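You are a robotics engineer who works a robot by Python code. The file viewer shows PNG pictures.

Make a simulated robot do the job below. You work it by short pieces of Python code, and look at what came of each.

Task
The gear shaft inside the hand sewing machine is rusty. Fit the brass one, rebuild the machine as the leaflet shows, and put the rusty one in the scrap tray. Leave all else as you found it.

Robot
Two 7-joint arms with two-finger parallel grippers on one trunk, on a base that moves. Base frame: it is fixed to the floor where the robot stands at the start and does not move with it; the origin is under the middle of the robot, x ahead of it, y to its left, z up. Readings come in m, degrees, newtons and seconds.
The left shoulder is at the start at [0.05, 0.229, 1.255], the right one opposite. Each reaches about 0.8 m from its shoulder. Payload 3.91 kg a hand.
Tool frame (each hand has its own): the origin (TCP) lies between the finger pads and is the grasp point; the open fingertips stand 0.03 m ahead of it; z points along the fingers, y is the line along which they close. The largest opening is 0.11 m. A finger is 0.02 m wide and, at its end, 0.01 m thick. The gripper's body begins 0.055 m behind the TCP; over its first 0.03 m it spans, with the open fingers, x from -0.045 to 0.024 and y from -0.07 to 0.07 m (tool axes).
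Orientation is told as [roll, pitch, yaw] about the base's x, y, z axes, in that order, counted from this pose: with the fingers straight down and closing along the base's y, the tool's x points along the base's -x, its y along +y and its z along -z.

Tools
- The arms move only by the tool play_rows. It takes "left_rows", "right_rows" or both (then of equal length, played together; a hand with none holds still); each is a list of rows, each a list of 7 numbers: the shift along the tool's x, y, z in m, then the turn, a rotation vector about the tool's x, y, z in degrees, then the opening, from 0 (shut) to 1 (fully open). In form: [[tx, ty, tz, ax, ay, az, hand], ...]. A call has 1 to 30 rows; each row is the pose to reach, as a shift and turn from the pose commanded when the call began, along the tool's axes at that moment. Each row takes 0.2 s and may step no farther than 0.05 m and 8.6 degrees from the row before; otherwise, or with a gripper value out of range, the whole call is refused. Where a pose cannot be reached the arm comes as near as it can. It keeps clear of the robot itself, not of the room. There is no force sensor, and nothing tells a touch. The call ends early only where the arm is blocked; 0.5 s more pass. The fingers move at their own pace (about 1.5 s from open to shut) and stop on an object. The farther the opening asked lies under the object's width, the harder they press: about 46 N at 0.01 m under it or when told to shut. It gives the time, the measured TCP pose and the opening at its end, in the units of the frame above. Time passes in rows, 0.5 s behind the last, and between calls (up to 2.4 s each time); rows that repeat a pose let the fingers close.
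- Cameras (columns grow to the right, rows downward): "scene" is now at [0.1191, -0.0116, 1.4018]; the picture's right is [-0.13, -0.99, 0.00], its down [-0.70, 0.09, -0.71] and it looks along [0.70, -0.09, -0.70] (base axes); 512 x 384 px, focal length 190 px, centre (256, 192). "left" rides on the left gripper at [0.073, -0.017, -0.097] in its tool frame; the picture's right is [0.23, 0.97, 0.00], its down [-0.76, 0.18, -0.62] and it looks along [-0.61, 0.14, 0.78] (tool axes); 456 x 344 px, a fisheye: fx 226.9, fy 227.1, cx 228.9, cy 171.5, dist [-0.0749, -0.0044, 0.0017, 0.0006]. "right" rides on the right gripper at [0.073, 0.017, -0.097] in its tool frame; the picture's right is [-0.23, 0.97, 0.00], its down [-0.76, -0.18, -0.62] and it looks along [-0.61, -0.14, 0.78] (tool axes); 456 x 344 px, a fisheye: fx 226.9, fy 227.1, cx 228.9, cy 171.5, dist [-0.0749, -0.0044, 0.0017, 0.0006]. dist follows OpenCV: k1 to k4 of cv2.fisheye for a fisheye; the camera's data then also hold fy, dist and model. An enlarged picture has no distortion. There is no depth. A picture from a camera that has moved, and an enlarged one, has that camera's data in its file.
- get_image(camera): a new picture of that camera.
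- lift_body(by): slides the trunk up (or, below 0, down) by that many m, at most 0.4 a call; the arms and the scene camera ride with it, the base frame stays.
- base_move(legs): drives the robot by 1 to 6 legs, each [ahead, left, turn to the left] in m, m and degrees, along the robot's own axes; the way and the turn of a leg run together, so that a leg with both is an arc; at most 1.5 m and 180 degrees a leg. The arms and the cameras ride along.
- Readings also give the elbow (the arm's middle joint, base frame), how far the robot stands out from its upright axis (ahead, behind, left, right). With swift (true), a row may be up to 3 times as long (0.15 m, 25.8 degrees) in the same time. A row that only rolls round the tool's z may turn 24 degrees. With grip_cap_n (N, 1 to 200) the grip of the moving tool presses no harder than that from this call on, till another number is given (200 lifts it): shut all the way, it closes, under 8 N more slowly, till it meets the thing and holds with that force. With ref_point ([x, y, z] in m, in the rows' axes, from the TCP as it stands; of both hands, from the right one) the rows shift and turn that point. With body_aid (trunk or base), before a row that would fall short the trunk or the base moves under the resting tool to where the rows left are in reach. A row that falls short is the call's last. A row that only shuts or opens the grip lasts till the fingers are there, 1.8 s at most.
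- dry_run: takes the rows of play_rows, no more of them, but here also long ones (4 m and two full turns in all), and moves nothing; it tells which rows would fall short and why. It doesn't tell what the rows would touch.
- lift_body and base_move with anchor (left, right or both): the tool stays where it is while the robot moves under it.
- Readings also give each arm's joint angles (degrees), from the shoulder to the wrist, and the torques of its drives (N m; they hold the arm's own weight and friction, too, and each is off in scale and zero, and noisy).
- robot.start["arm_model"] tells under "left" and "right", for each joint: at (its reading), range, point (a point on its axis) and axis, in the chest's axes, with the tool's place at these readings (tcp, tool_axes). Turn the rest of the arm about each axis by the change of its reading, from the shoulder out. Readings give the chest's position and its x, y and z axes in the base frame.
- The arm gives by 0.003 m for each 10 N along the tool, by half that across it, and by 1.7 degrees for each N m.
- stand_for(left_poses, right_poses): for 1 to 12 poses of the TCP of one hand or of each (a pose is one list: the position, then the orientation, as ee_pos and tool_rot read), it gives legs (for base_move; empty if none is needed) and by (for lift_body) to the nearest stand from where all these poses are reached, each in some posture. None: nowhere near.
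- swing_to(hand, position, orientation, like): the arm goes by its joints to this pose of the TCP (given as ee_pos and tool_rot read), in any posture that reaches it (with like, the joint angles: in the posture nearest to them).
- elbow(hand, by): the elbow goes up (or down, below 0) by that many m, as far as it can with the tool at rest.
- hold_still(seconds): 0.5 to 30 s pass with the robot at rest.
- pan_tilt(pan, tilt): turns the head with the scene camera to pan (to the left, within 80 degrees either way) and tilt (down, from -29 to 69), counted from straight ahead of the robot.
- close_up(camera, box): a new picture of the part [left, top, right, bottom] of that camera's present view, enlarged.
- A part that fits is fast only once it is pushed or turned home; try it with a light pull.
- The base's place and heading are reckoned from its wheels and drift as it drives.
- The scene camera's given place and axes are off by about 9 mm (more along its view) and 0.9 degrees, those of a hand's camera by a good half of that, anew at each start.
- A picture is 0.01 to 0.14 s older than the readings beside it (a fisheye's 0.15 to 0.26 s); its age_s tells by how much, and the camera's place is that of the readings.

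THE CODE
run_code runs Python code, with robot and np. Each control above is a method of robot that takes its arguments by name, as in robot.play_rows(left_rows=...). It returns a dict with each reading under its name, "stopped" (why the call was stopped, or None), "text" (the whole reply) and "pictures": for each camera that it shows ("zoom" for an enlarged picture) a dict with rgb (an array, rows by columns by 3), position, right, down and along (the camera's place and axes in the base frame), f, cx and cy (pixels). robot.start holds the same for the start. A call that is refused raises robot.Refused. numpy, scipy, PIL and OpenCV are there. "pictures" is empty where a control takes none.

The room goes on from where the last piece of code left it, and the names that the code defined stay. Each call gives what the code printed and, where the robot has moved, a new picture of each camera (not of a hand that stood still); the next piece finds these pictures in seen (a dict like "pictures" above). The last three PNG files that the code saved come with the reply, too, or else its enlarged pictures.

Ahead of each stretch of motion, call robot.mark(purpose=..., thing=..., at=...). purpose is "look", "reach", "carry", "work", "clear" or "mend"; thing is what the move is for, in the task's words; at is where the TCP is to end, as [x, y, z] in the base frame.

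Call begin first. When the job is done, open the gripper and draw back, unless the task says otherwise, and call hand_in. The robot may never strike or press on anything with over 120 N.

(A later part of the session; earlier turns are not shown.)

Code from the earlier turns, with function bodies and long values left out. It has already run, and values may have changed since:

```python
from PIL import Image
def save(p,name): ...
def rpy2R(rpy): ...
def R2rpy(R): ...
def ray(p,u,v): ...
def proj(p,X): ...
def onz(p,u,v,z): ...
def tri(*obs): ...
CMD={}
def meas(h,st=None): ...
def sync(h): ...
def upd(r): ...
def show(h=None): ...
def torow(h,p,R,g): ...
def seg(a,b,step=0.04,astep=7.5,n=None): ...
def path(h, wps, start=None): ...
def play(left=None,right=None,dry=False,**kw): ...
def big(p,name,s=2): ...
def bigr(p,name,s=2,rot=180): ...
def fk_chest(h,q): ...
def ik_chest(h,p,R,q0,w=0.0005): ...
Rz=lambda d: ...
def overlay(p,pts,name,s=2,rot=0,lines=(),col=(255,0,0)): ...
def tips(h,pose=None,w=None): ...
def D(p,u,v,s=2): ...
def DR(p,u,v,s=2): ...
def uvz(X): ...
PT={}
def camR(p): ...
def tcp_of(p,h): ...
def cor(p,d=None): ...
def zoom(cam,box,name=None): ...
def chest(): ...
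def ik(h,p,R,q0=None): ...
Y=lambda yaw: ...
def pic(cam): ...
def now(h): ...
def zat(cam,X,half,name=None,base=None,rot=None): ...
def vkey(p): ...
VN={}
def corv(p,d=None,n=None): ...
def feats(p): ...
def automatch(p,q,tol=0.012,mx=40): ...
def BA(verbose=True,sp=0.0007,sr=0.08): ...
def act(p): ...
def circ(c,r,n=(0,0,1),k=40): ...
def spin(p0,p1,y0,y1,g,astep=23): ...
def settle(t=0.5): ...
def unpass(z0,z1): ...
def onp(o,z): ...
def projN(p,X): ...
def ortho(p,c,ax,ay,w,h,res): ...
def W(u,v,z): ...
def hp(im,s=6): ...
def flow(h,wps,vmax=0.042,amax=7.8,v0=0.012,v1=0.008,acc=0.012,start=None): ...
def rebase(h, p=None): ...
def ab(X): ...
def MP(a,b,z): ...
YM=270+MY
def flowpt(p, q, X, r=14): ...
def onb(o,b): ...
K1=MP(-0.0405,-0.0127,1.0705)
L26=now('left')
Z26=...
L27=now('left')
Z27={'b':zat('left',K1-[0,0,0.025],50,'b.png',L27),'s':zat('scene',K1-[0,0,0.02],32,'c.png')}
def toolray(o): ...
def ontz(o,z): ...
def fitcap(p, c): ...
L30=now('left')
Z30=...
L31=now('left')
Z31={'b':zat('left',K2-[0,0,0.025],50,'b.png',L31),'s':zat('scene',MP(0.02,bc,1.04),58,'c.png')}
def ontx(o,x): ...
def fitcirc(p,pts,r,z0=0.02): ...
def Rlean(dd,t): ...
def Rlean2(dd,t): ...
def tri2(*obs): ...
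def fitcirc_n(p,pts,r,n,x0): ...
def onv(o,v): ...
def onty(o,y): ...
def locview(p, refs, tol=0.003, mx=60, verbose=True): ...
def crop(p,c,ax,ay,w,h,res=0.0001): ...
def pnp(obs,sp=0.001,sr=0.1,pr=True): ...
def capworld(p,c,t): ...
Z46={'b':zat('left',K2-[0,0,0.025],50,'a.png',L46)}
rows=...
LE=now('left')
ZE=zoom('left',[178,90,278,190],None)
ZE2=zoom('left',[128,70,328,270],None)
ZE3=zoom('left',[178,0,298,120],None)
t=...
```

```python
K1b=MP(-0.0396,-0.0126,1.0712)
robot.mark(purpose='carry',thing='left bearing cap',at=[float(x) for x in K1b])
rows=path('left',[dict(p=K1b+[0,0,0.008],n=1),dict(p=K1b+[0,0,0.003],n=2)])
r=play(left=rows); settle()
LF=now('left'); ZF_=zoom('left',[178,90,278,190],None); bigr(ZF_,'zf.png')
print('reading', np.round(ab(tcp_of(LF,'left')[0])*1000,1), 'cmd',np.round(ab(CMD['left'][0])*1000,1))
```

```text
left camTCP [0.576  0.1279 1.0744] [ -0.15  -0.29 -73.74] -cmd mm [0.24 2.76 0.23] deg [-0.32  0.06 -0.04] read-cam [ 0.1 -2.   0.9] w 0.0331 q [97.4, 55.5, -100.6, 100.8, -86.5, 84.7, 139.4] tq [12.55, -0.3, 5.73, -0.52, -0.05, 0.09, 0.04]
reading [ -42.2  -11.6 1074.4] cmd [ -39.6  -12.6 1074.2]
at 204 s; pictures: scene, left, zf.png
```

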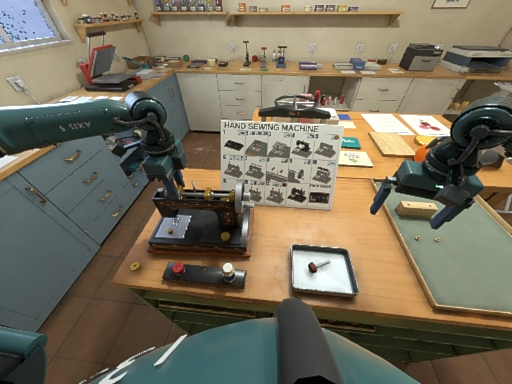

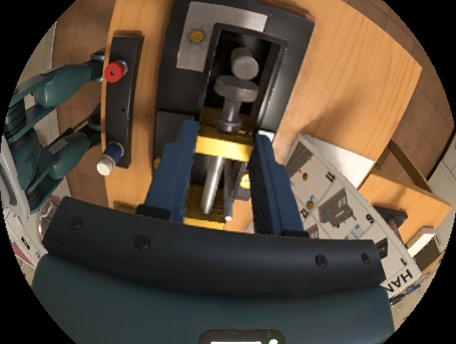

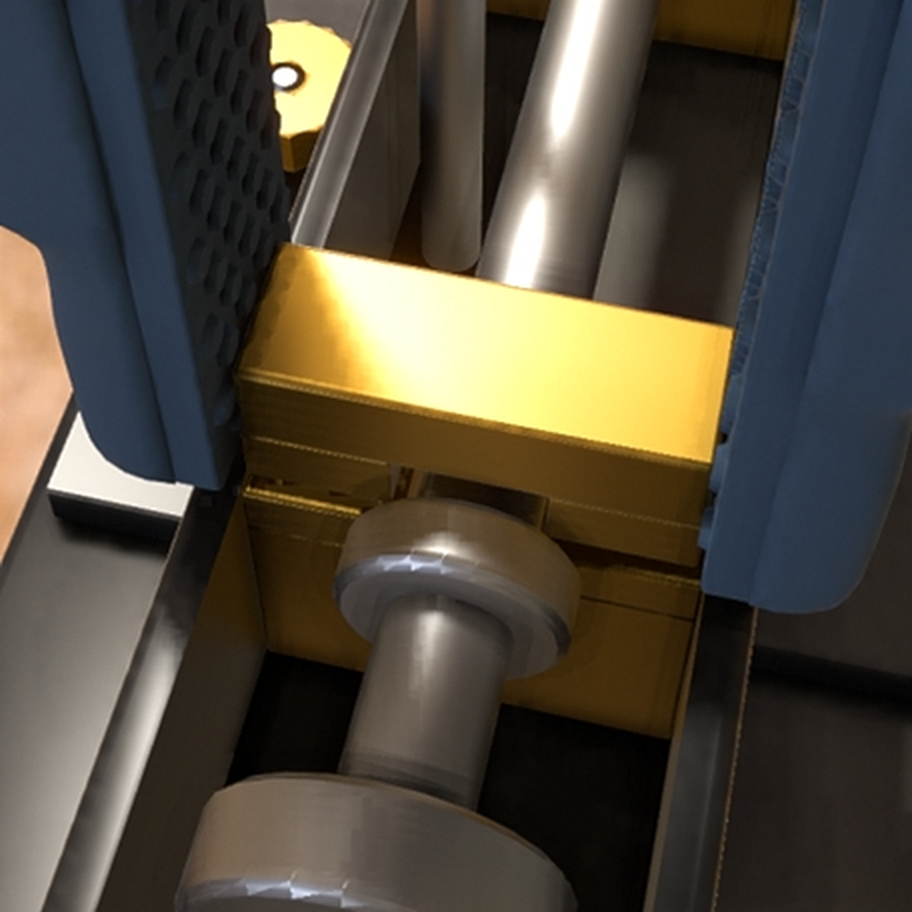

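```python
ZF2_=zoom('left',[128,70,328,270],None); bigr(ZF2_,'zf2.png')
ZF3=zoom('left',[178,0,298,120],None); bigr(ZF3,'zf3.png')
ZF4=zoom('left',[195,105,255,165],None); bigr(ZF4,'zf4.png')
```

```text
at 204 s; pictures: zf2.png, zf3.png, zf4.png
```

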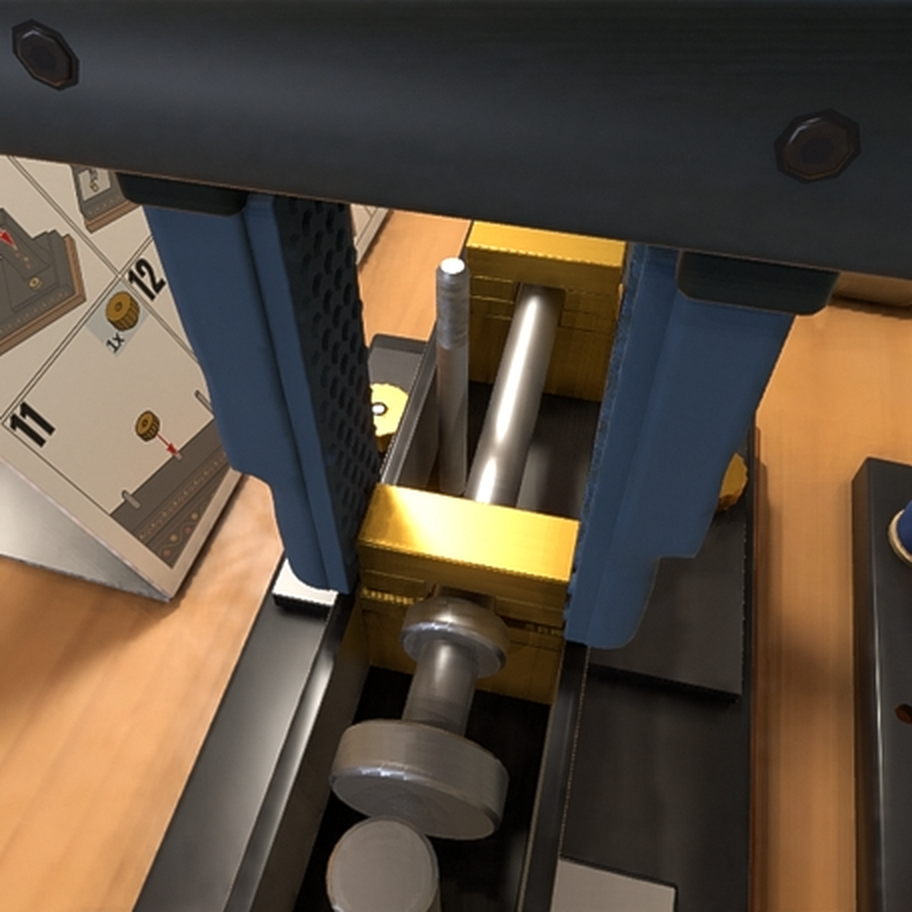

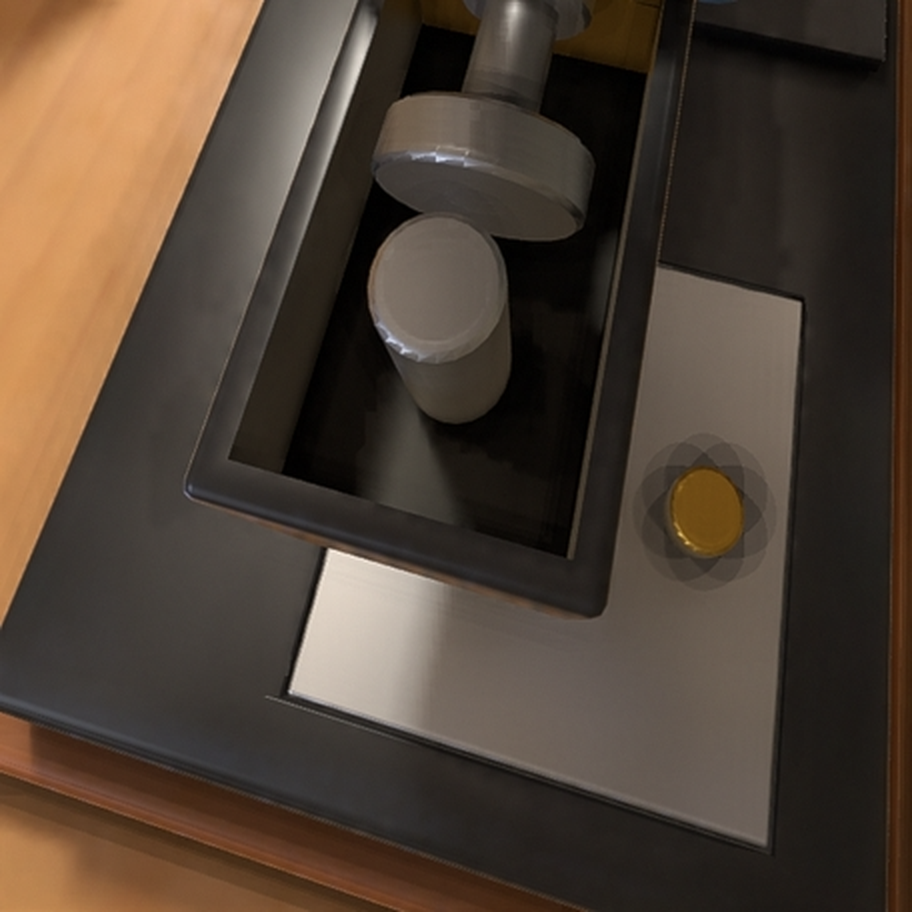

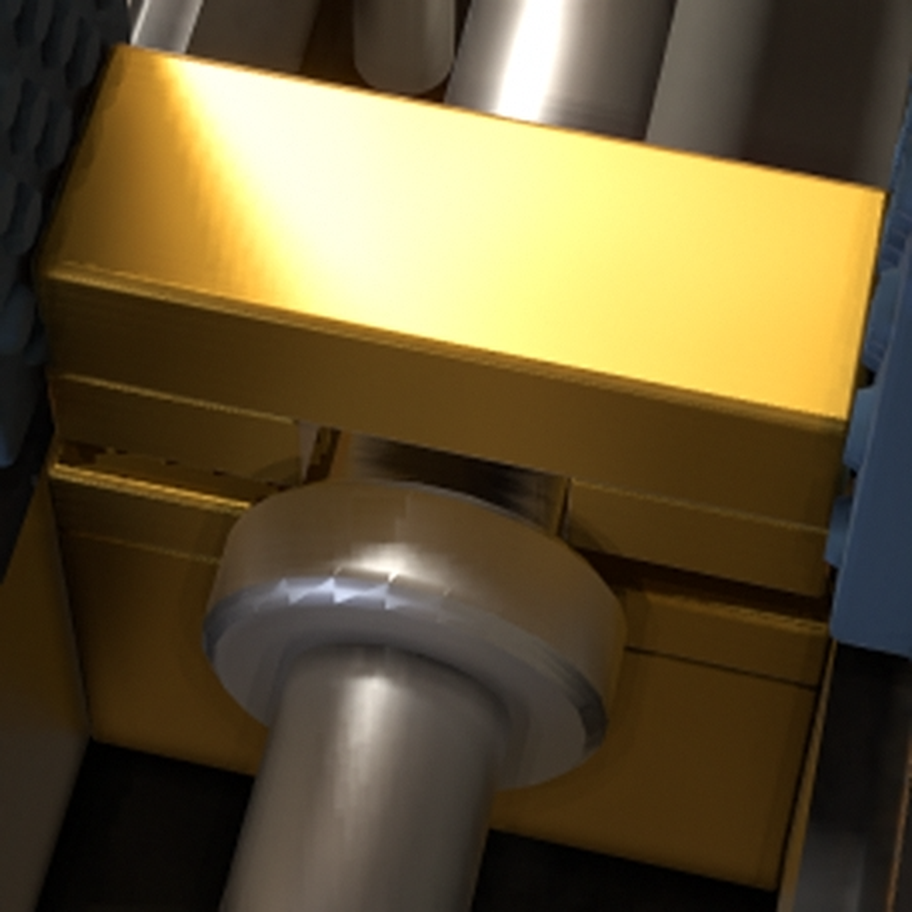

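```python
t=pnp([('nut',DR(ZF2_,453,266)),('bnut2',DR(ZF_,285,75)),('c2FL',DR(ZF2_,624,268)),('c2BL',DR(ZF2_,468,247)),('nbar',DR(ZF3,440,285)),('npk',DR(ZF3,707,512)),('np1',DR(ZF3,772,851)),('np2',DR(ZF3,804,298)),('trBL',DR(ZF3,186,494)),('trFL',DR(ZF3,604,615))])
X=capworld(ZF_,[(286,243),(739,328),(716,465),(236,373)],t)
for uv in [(244,487),(697,582)]:
    print(uv,np.round(ab(onp(DR(ZF_,*uv),1.038))*1000,1))
for uv in [(249,472),(391,499),(548,533),(696,565)]:
    print(uv,np.round(ab(onp(DR(ZF_,*uv),t[0][2]-0.0342))*1000,1))
```

```text
pnp TCP [ -40.4  -12.1 1074.6] [ -0.17  -0.21 -73.75] res [0.1 1.7 1.4 1.4 3.  1.  2.1 1.3 1.9 1.9]
cap [ -39.9  -12.3 1054. ] yaw 0.19 tool [-0.4833 -0.1657 20.6077 -0.2389] 0.16
(244, 487) [ -46.     5.4 1038. ]
(697, 582) [ -46.   -29.5 1038. ]
(249, 472) [ -45.9    4.8 1040.4]
(391, 499) [ -45.7   -6.2 1040.4]
(548, 533) [ -45.8  -18.1 1040.4]
(696, 565) [ -45.9  -29.1 1040.4]
at 204 s; pictures: none, as the robot has not moved
```

```python
K1c=MP(-0.0399,-0.0127,1.0716)
robot.mark(purpose='work',thing='left bearing cap',at=[float(x) for x in K1c])
rows=path('left',[dict(p=K1c,n=1),dict(p=K1c+[0,0,-0.004],n=2)])
r=play(left=rows)
LG=now('left'); ZG=zoom('left',[178,90,278,190],None); bigr(ZG,'zg.png')
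ZG4=zoom('left',[195,105,255,165],None); bigr(ZG4,'zg4.png')
print('reading', np.round(ab(tcp_of(LG,'left')[0])*1000,1), 'cmd',np.round(ab(CMD['left'][0])*1000,1))
```

```text
left camTCP [0.5747 0.1269 1.0704] [ -0.01  -0.26 -73.72] -cmd mm [-0.85  1.52  2.84] deg [-0.26 -0.06 -0.02] read-cam [-0.6  0.5  0.7] w 0.0331 q [96.9, 55.7, -100.7, 100.9, -87.0, 84.2, 139.4] tq [9.14, -0.51, 3.9, -0.72, -0.05, -0.09, -0.03]
reading [ -41.6  -13.1 1070.4] cmd [ -39.9  -12.7 1067.6]
at 205 s; pictures: scene, left, zg.png, zg4.png
```

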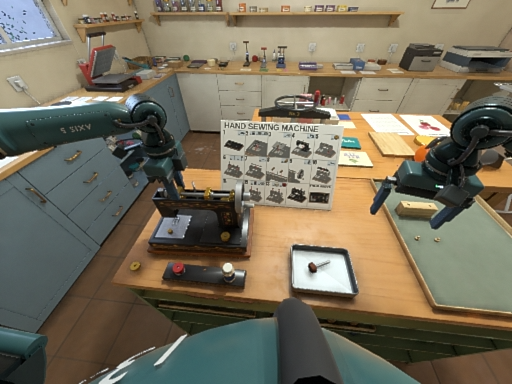

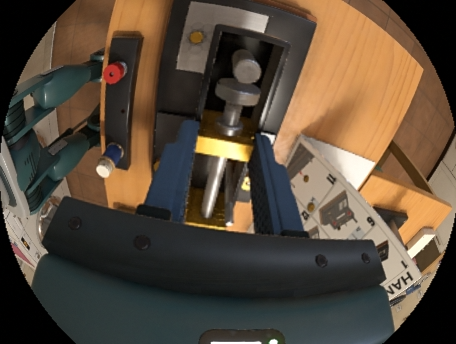

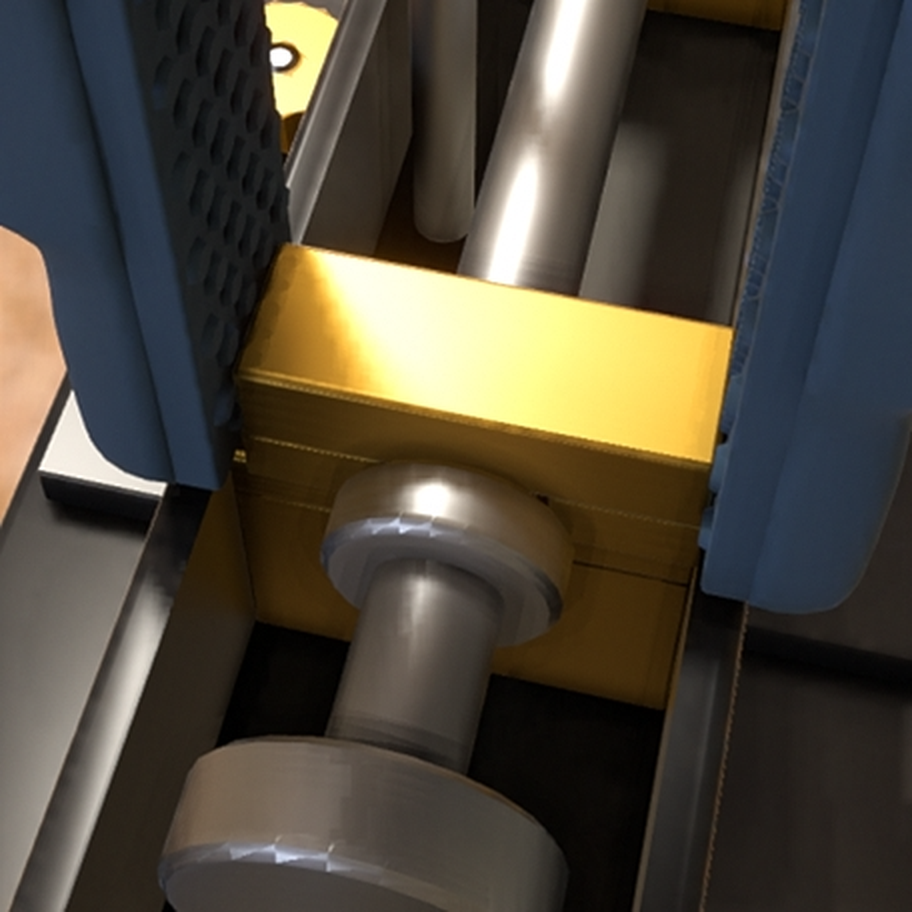

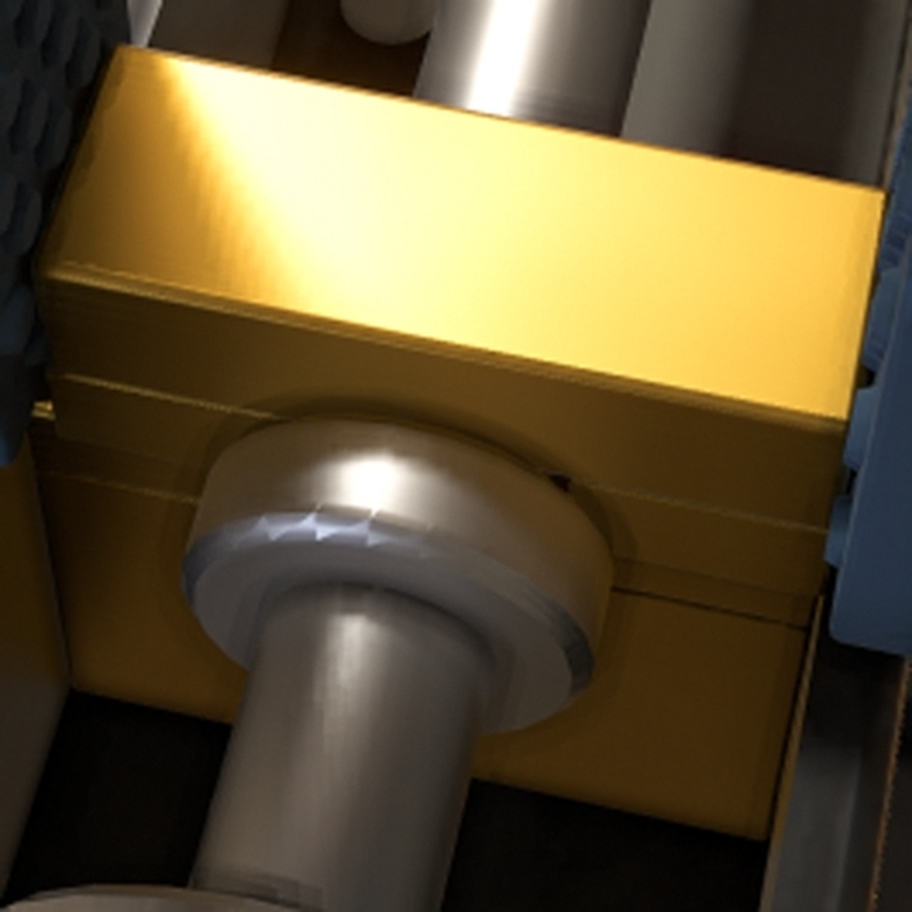

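```python
robot.mark(purpose='clear',thing='left bearing cap',at=[float(x) for x in K1c])
r=play(left=[(K1c+[0,0,-0.0005],Y(YM),0.0),(K1c+[0,0,-0.0005],Y(YM),0.44)])
LH=now('left'); ZH=zoom('left',[178,90,278,190],None); bigr(ZH,'zh.png')
ZH4=zoom('left',[195,105,255,165],None); bigr(ZH4,'zh4.png')
print('reading', np.round(ab(tcp_of(LH,'left')[0])*1000,1), 'cmd',np.round(ab(CMD['left'][0])*1000,1))
```

```text
left camTCP [0.5746 0.1268 1.0703] [ -0.04  -0.25 -73.71] -cmd mm [-0.89  1.43 -0.79] deg [-0.25 -0.03 -0.01] read-cam [-0.6  0.6  0.7] w 0.0481 q [96.9, 55.7, -100.7, 101.1, -87.0, 84.3, 139.5] tq [12.27, 0.23, 5.46, -0.39, -0.03, 0.03, 0.01]
reading [ -41.5  -13.2 1070.3] cmd [ -39.9  -12.7 1071.1]
at 206 s; pictures: scene, left, zh.png, zh4.png
```

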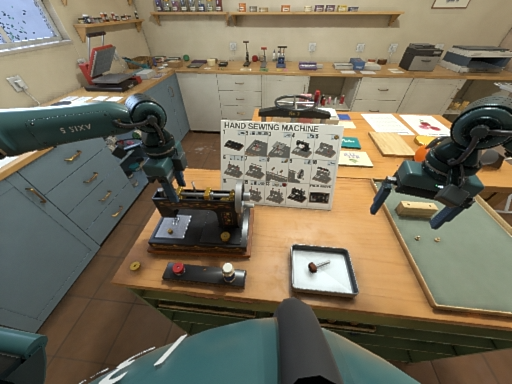

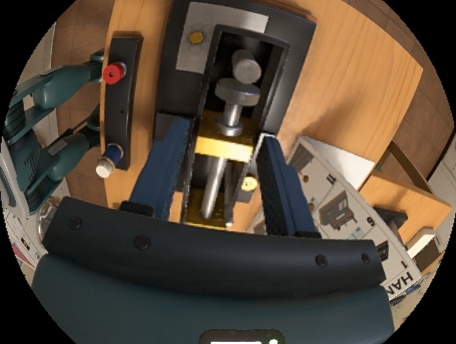

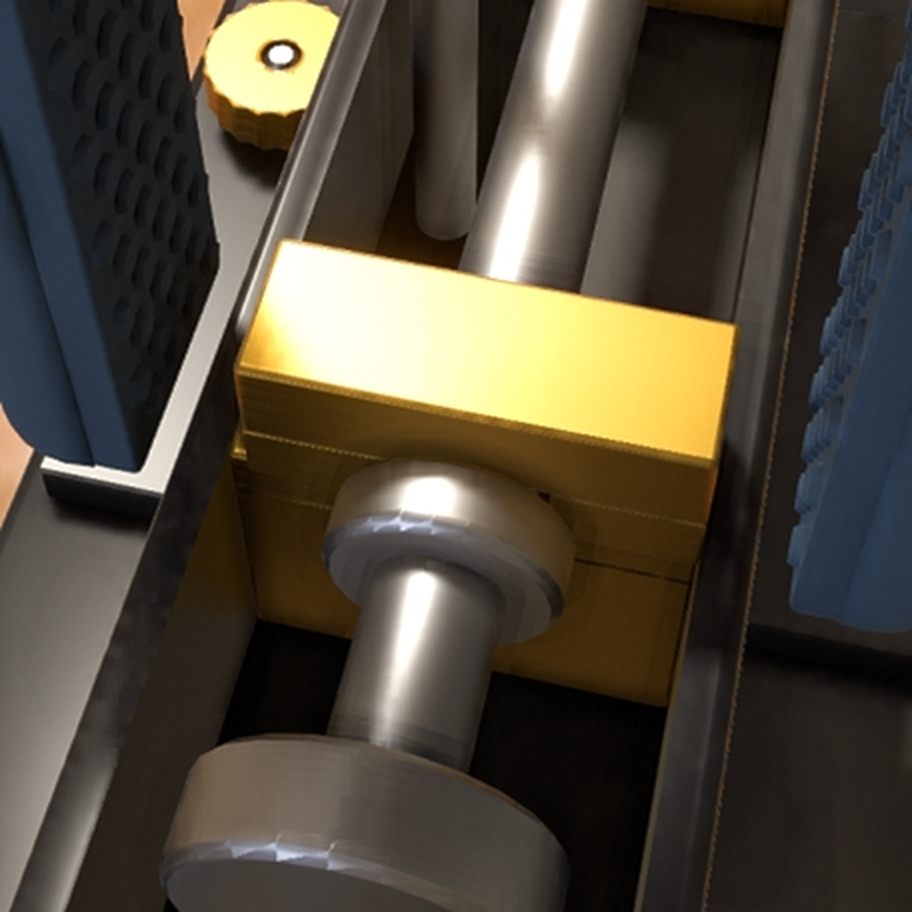

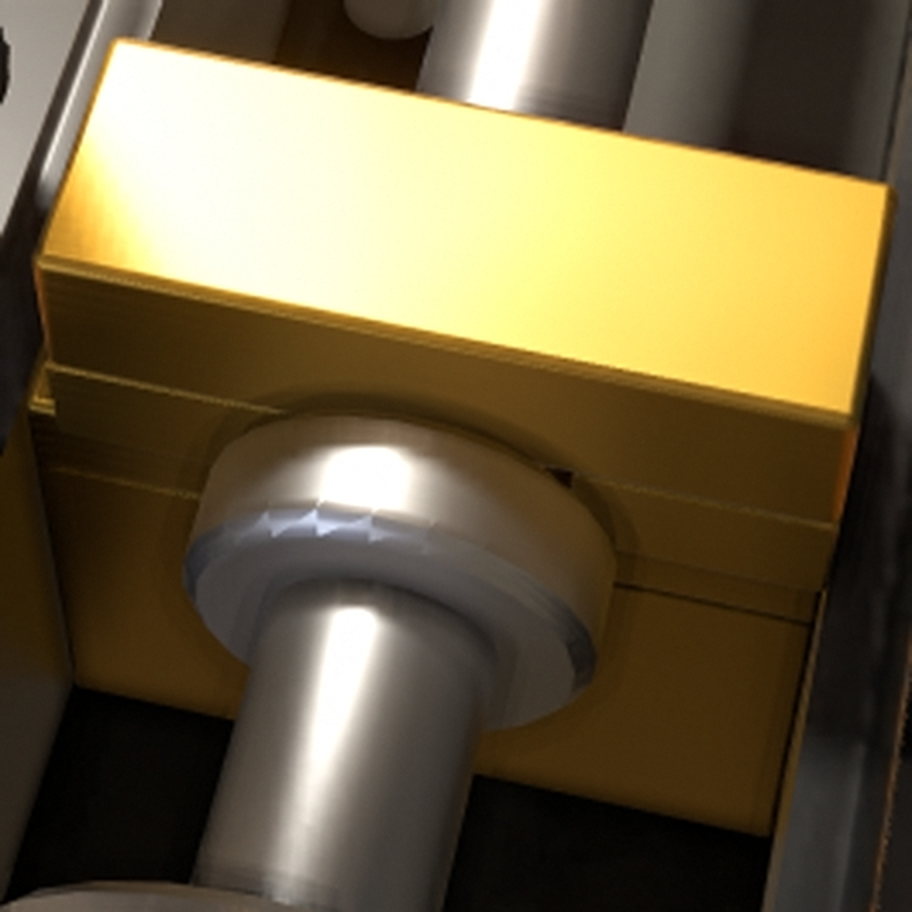

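```python
ZH2=zoom('left',[128,70,328,270],None); bigr(ZH2,'zh2.png')
ZH3=zoom('left',[178,0,298,120],None); bigr(ZH3,'zh3.png')
ZHs=zat('scene',MP(0,-0.0127,1.045),30,'zhs.png')
```

```text
at 206 s; pictures: zh2.png, zh3.png, zhs.png
```

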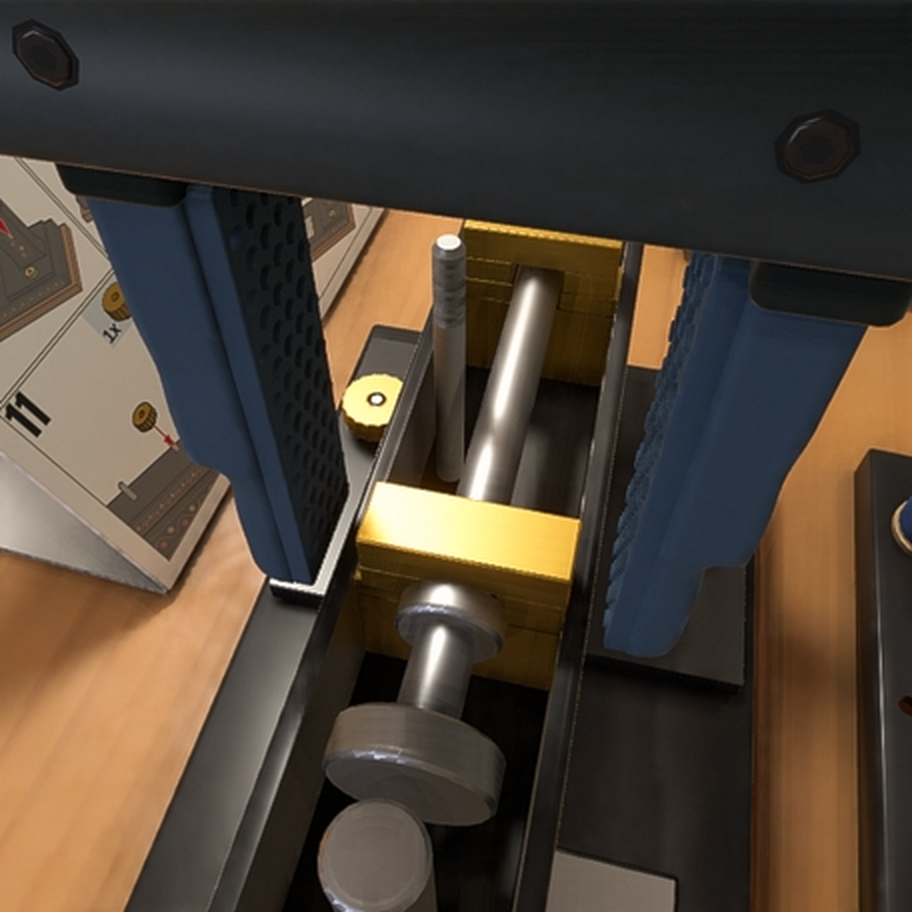

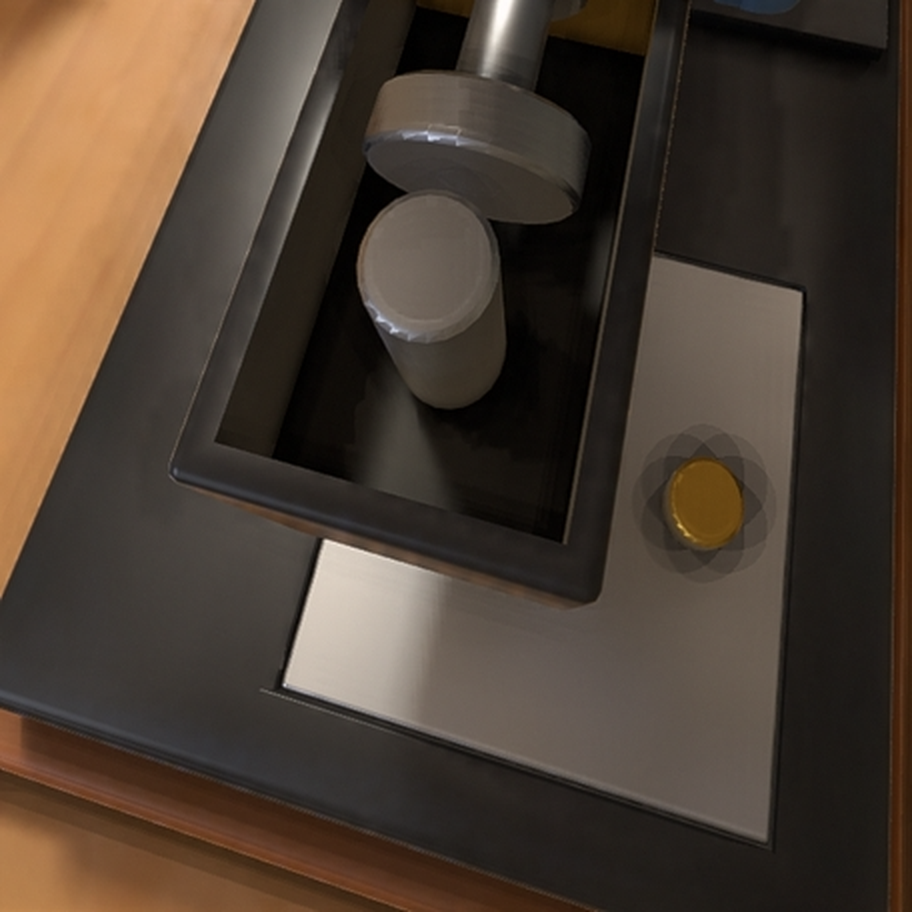

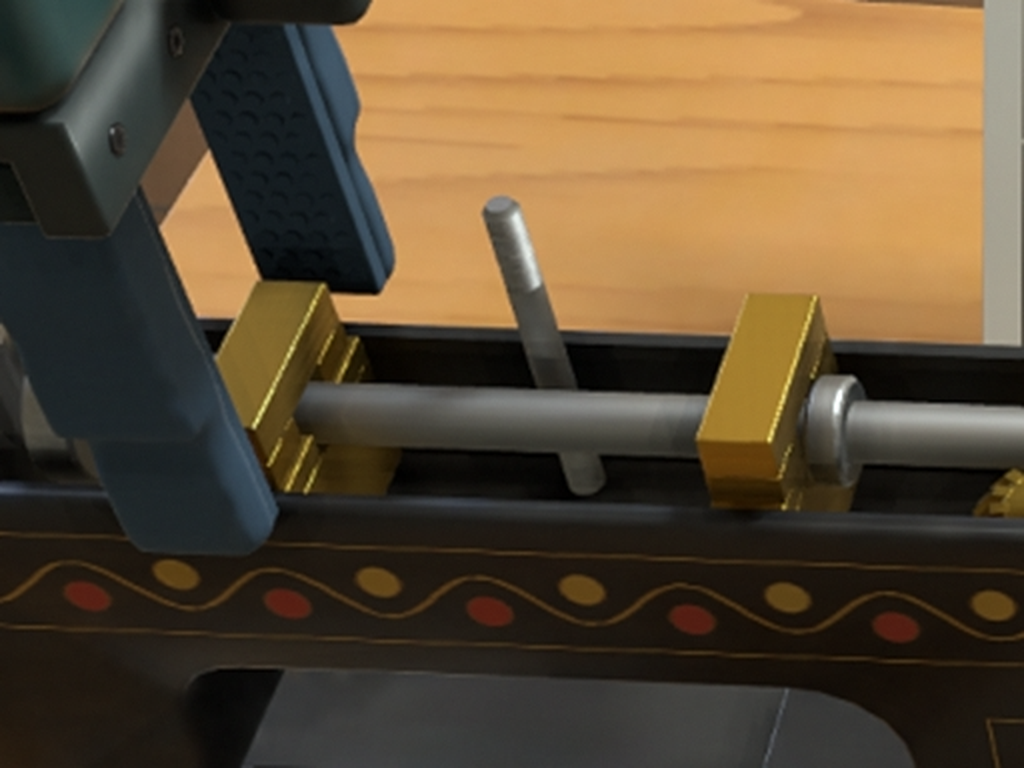

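```python
t=pnp([('nut',DR(ZH2,449,242)),('bnut2',DR(ZH,281,54)),('c2FL',DR(ZH2,621,248)),('c2BL',DR(ZH2,465,227)),('nbar',DR(ZH3,430,265)),('npk',DR(ZH3,705,503)),('np1',DR(ZH3,771,847)),('np2',DR(ZH3,805,290)),('trBL',DR(ZH3,171,473)),('trFL',DR(ZH3,597,600))])
X=capworld(ZH,[(283,239),(740,326),(716,463),(234,369)],t)
for uv in [(233,454),(694,555)]:
    print(uv,np.round(ab(onp(DR(ZH,*uv),1.038))*1000,1))
for uv in [(260,281),(327,284),(253,431),(748,294),(818,296),(771,444),(697,440)]:
    print(uv,np.round(ab(onp(D(ZHs,*uv),1.052))*1000,1))
print('stud',np.round(ab(onp(D(ZHs,501,206),1.0733))*1000,1))
ZHs2=zat('scene',MP(-0.04,-0.0127,1.04),16,'zhs2.png')
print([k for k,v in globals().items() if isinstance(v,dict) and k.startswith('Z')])
```

```text
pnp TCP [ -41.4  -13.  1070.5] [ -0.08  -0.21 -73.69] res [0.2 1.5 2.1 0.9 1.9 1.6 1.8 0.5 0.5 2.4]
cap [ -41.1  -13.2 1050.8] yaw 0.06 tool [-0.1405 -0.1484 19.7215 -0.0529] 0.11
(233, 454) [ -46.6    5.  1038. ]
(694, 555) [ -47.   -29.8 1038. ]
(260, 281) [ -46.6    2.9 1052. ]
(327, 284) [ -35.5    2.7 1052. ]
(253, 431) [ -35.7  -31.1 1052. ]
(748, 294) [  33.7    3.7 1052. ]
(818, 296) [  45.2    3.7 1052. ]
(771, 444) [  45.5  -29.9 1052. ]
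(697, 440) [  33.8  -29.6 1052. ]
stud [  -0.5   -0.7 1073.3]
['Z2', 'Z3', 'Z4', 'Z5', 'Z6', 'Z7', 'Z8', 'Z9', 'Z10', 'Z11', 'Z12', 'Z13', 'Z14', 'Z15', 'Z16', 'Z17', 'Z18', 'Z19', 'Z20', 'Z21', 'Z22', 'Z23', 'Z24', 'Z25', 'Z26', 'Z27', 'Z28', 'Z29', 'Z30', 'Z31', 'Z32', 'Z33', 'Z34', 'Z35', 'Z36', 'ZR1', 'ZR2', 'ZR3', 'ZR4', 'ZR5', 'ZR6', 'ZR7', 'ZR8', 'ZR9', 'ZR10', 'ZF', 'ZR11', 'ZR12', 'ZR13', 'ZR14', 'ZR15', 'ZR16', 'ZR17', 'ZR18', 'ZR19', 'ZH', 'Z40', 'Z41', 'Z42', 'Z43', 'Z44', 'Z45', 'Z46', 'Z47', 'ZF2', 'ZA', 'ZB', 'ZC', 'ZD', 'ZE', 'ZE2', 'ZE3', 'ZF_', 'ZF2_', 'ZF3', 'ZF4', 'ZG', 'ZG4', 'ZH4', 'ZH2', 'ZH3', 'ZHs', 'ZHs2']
at 206 s; pictures: zhs2.png
```

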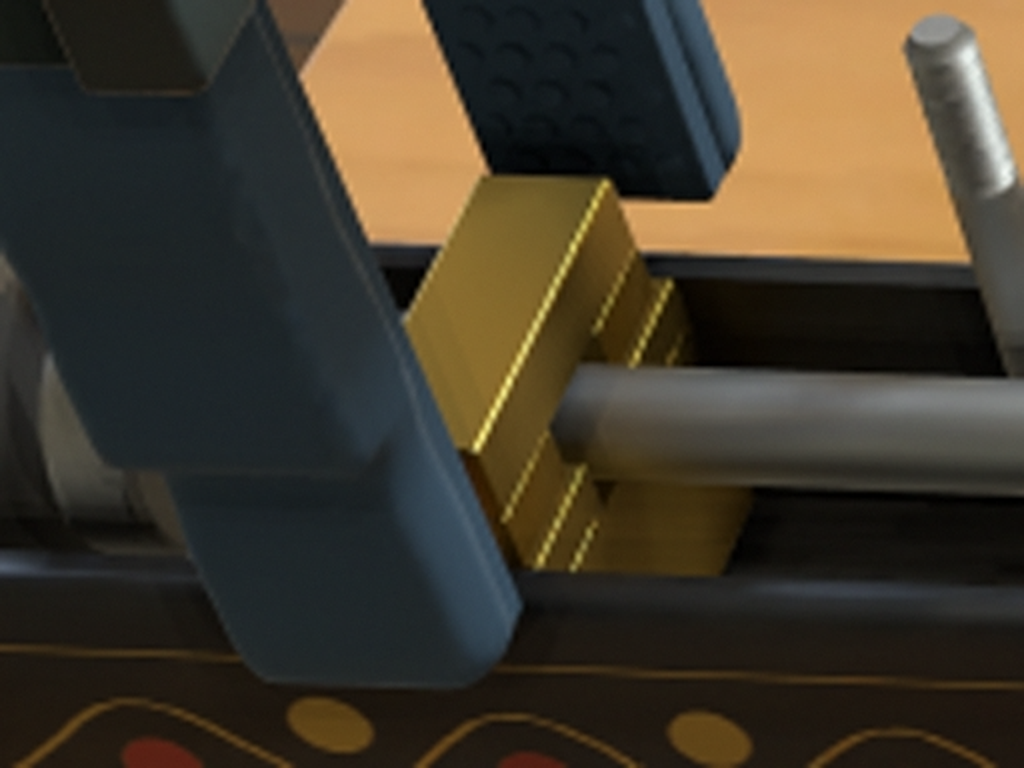

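```python
import linecache
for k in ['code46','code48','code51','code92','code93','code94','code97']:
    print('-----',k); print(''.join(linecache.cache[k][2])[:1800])
def R180(p): return np.asarray(p['rgb']).astype(np.uint8)[::-1,::-1]
im=np.vstack([np.hstack([R180(Z26['b']),R180(Z27['b']),R180(ZH)]),np.hstack([R180(Z30['b']),R180(Z31['b']),R180(Z46['b'])])])
Image.fromarray(im).save('cmp.png')
for nm,p in [('L26',L26),('L27',L27),('L30',L30),('L31',L31)]:
    print(nm,np.round(ab(tcp_of(p,'left')[0])*1000,1))
```

```text
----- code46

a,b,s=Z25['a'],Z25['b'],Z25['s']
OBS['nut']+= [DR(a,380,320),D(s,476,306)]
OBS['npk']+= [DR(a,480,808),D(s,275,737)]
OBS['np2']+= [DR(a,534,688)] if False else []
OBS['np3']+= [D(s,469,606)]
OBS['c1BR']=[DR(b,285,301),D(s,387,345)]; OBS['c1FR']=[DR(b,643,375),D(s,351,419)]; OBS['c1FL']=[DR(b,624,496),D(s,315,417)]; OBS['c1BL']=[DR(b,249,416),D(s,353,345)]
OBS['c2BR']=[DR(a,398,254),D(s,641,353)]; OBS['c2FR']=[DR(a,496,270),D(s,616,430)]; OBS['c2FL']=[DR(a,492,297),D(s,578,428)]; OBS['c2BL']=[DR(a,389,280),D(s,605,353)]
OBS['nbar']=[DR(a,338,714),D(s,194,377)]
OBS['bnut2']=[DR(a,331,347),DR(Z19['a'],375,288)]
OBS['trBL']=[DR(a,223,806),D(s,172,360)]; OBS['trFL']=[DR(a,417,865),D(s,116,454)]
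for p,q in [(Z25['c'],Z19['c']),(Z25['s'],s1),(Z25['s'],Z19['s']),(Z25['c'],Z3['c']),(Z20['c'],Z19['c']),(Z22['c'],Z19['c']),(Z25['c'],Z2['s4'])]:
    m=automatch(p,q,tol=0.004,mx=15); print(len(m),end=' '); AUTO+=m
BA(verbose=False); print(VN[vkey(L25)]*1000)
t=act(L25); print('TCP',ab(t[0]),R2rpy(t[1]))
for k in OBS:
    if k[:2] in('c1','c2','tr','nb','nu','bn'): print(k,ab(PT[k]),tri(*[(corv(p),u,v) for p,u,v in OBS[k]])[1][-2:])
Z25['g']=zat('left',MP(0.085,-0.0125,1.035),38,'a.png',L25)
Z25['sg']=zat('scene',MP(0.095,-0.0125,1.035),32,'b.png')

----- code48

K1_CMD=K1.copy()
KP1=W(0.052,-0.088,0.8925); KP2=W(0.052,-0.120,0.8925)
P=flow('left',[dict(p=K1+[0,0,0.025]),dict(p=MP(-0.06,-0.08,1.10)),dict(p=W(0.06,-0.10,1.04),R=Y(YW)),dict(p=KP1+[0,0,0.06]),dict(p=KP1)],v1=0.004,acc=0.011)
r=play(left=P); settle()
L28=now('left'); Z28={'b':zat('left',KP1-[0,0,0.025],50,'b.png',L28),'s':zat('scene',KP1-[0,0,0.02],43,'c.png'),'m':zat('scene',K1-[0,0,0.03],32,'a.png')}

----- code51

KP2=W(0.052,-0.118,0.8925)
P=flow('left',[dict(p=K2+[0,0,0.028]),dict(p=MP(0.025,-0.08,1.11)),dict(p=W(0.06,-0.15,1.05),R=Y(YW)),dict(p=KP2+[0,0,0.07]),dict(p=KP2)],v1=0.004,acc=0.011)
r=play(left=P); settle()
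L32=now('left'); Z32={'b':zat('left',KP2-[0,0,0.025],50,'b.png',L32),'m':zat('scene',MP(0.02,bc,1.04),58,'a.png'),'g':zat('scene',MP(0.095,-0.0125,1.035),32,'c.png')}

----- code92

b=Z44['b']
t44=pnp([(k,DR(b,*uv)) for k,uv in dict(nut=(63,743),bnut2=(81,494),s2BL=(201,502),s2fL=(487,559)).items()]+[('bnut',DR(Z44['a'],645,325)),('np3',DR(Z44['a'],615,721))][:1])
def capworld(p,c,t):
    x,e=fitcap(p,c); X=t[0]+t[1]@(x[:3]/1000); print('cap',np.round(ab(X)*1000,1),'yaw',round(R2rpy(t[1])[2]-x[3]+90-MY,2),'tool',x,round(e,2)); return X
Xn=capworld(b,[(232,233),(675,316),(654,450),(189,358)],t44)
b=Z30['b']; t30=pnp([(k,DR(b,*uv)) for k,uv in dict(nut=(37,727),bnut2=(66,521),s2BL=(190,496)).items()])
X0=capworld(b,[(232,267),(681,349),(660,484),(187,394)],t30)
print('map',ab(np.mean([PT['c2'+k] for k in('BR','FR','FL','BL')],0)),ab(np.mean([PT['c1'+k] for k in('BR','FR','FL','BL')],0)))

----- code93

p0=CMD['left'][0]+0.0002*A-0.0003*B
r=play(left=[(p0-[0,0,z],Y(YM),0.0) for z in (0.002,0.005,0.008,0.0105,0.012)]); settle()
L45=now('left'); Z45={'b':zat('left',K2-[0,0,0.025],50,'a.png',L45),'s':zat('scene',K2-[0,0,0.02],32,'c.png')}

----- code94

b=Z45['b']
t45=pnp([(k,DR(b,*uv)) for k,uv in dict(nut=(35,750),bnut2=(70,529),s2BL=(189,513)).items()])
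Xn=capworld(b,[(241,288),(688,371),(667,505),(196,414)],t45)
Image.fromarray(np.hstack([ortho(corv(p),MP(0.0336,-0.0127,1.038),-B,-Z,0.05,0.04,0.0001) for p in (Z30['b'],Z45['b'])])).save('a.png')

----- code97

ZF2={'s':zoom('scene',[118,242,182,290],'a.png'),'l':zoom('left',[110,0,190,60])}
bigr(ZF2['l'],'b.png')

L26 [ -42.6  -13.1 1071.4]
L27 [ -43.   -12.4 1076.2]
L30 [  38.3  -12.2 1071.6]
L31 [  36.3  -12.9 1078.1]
at 206 s; pictures: cmp.png
```

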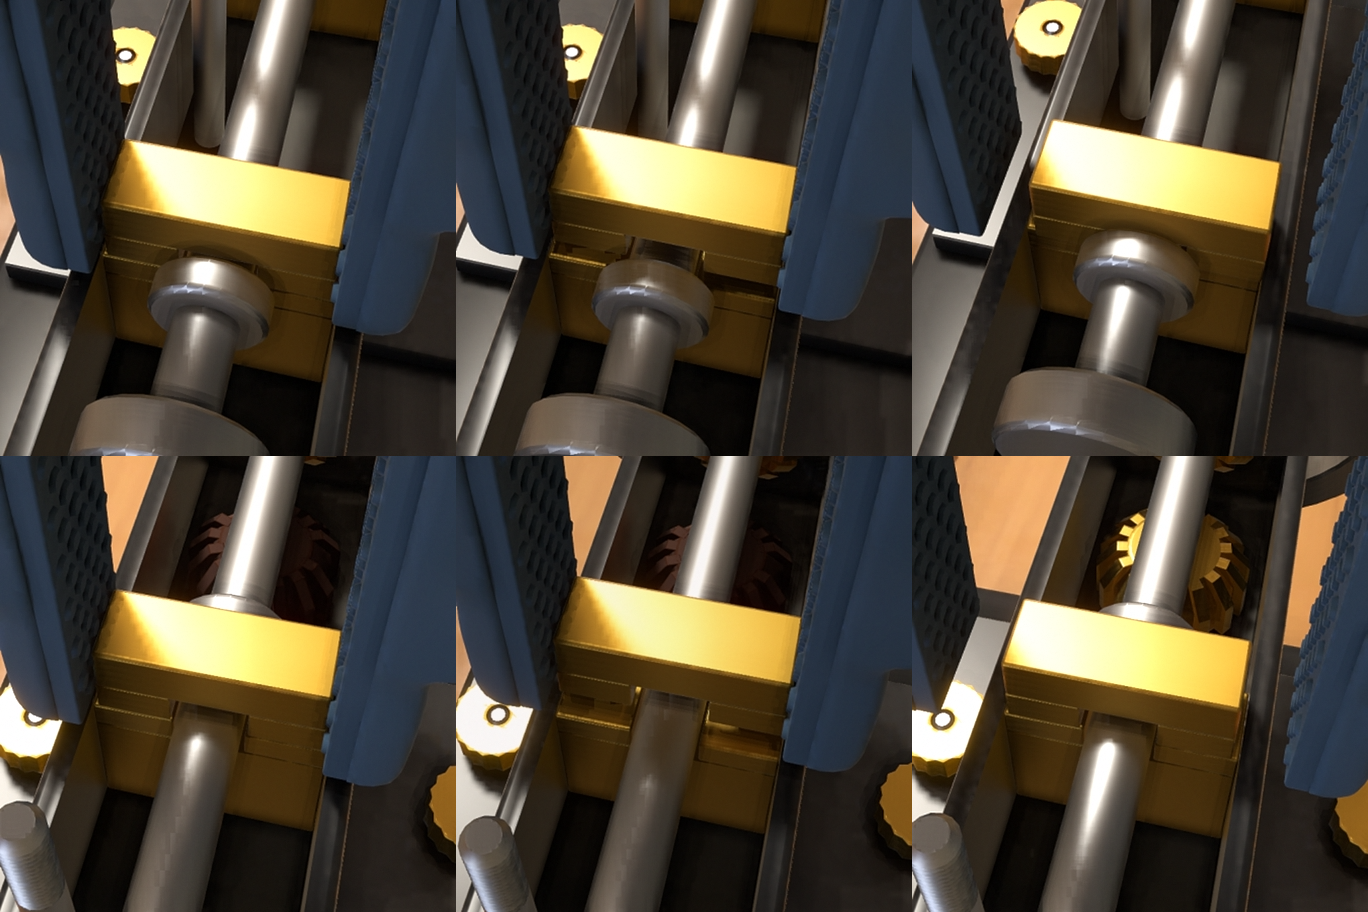

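```python
p0=CMD['left'][0].copy(); K1d=MP(-0.0385,-0.0123,1.0700)
robot.mark(purpose='mend',thing='left bearing cap',at=[float(x) for x in K1d])
r=play(left=[(p0,Y(YM),0.0),(K1d+[0,0,0.004],Y(YM),0.0),(K1d+[0,0,0.002],Y(YM),0.0),(K1d,Y(YM),0.0)],grip_cap_n=30); settle()
LI=now('left'); ZI=zoom('left',[178,90,278,190],None); bigr(ZI,'zi.png')
ZI4=zoom('left',[195,105,255,165],None); bigr(ZI4,'zi4.png')
ZIs=zat('scene',MP(0,-0.0127,1.045),30,'zis.png')
print('reading', np.round(ab(tcp_of(LI,'left')[0])*1000,1), 'cmd',np.round(ab(CMD['left'][0])*1000,1))
```

```text
left camTCP [0.5756 0.1267 1.0715] [ -0.03  -0.14 -73.74] -cmd mm [-0.75  2.52  1.47] deg [-0.14 -0.01 -0.04] read-cam [0.7 0.7 0.3] w 0.0333 q [96.8, 55.3, -100.6, 100.6, -86.9, 84.3, 139.4] tq [11.62, 0.21, 4.95, -0.66, -0.04, -0.04, 0.03]
reading [ -41.1  -12.3 1071.5] cmd [ -38.5  -12.3 1070. ]
at 208 s; pictures: scene, left, zi.png, zi4.png, zis.png
```

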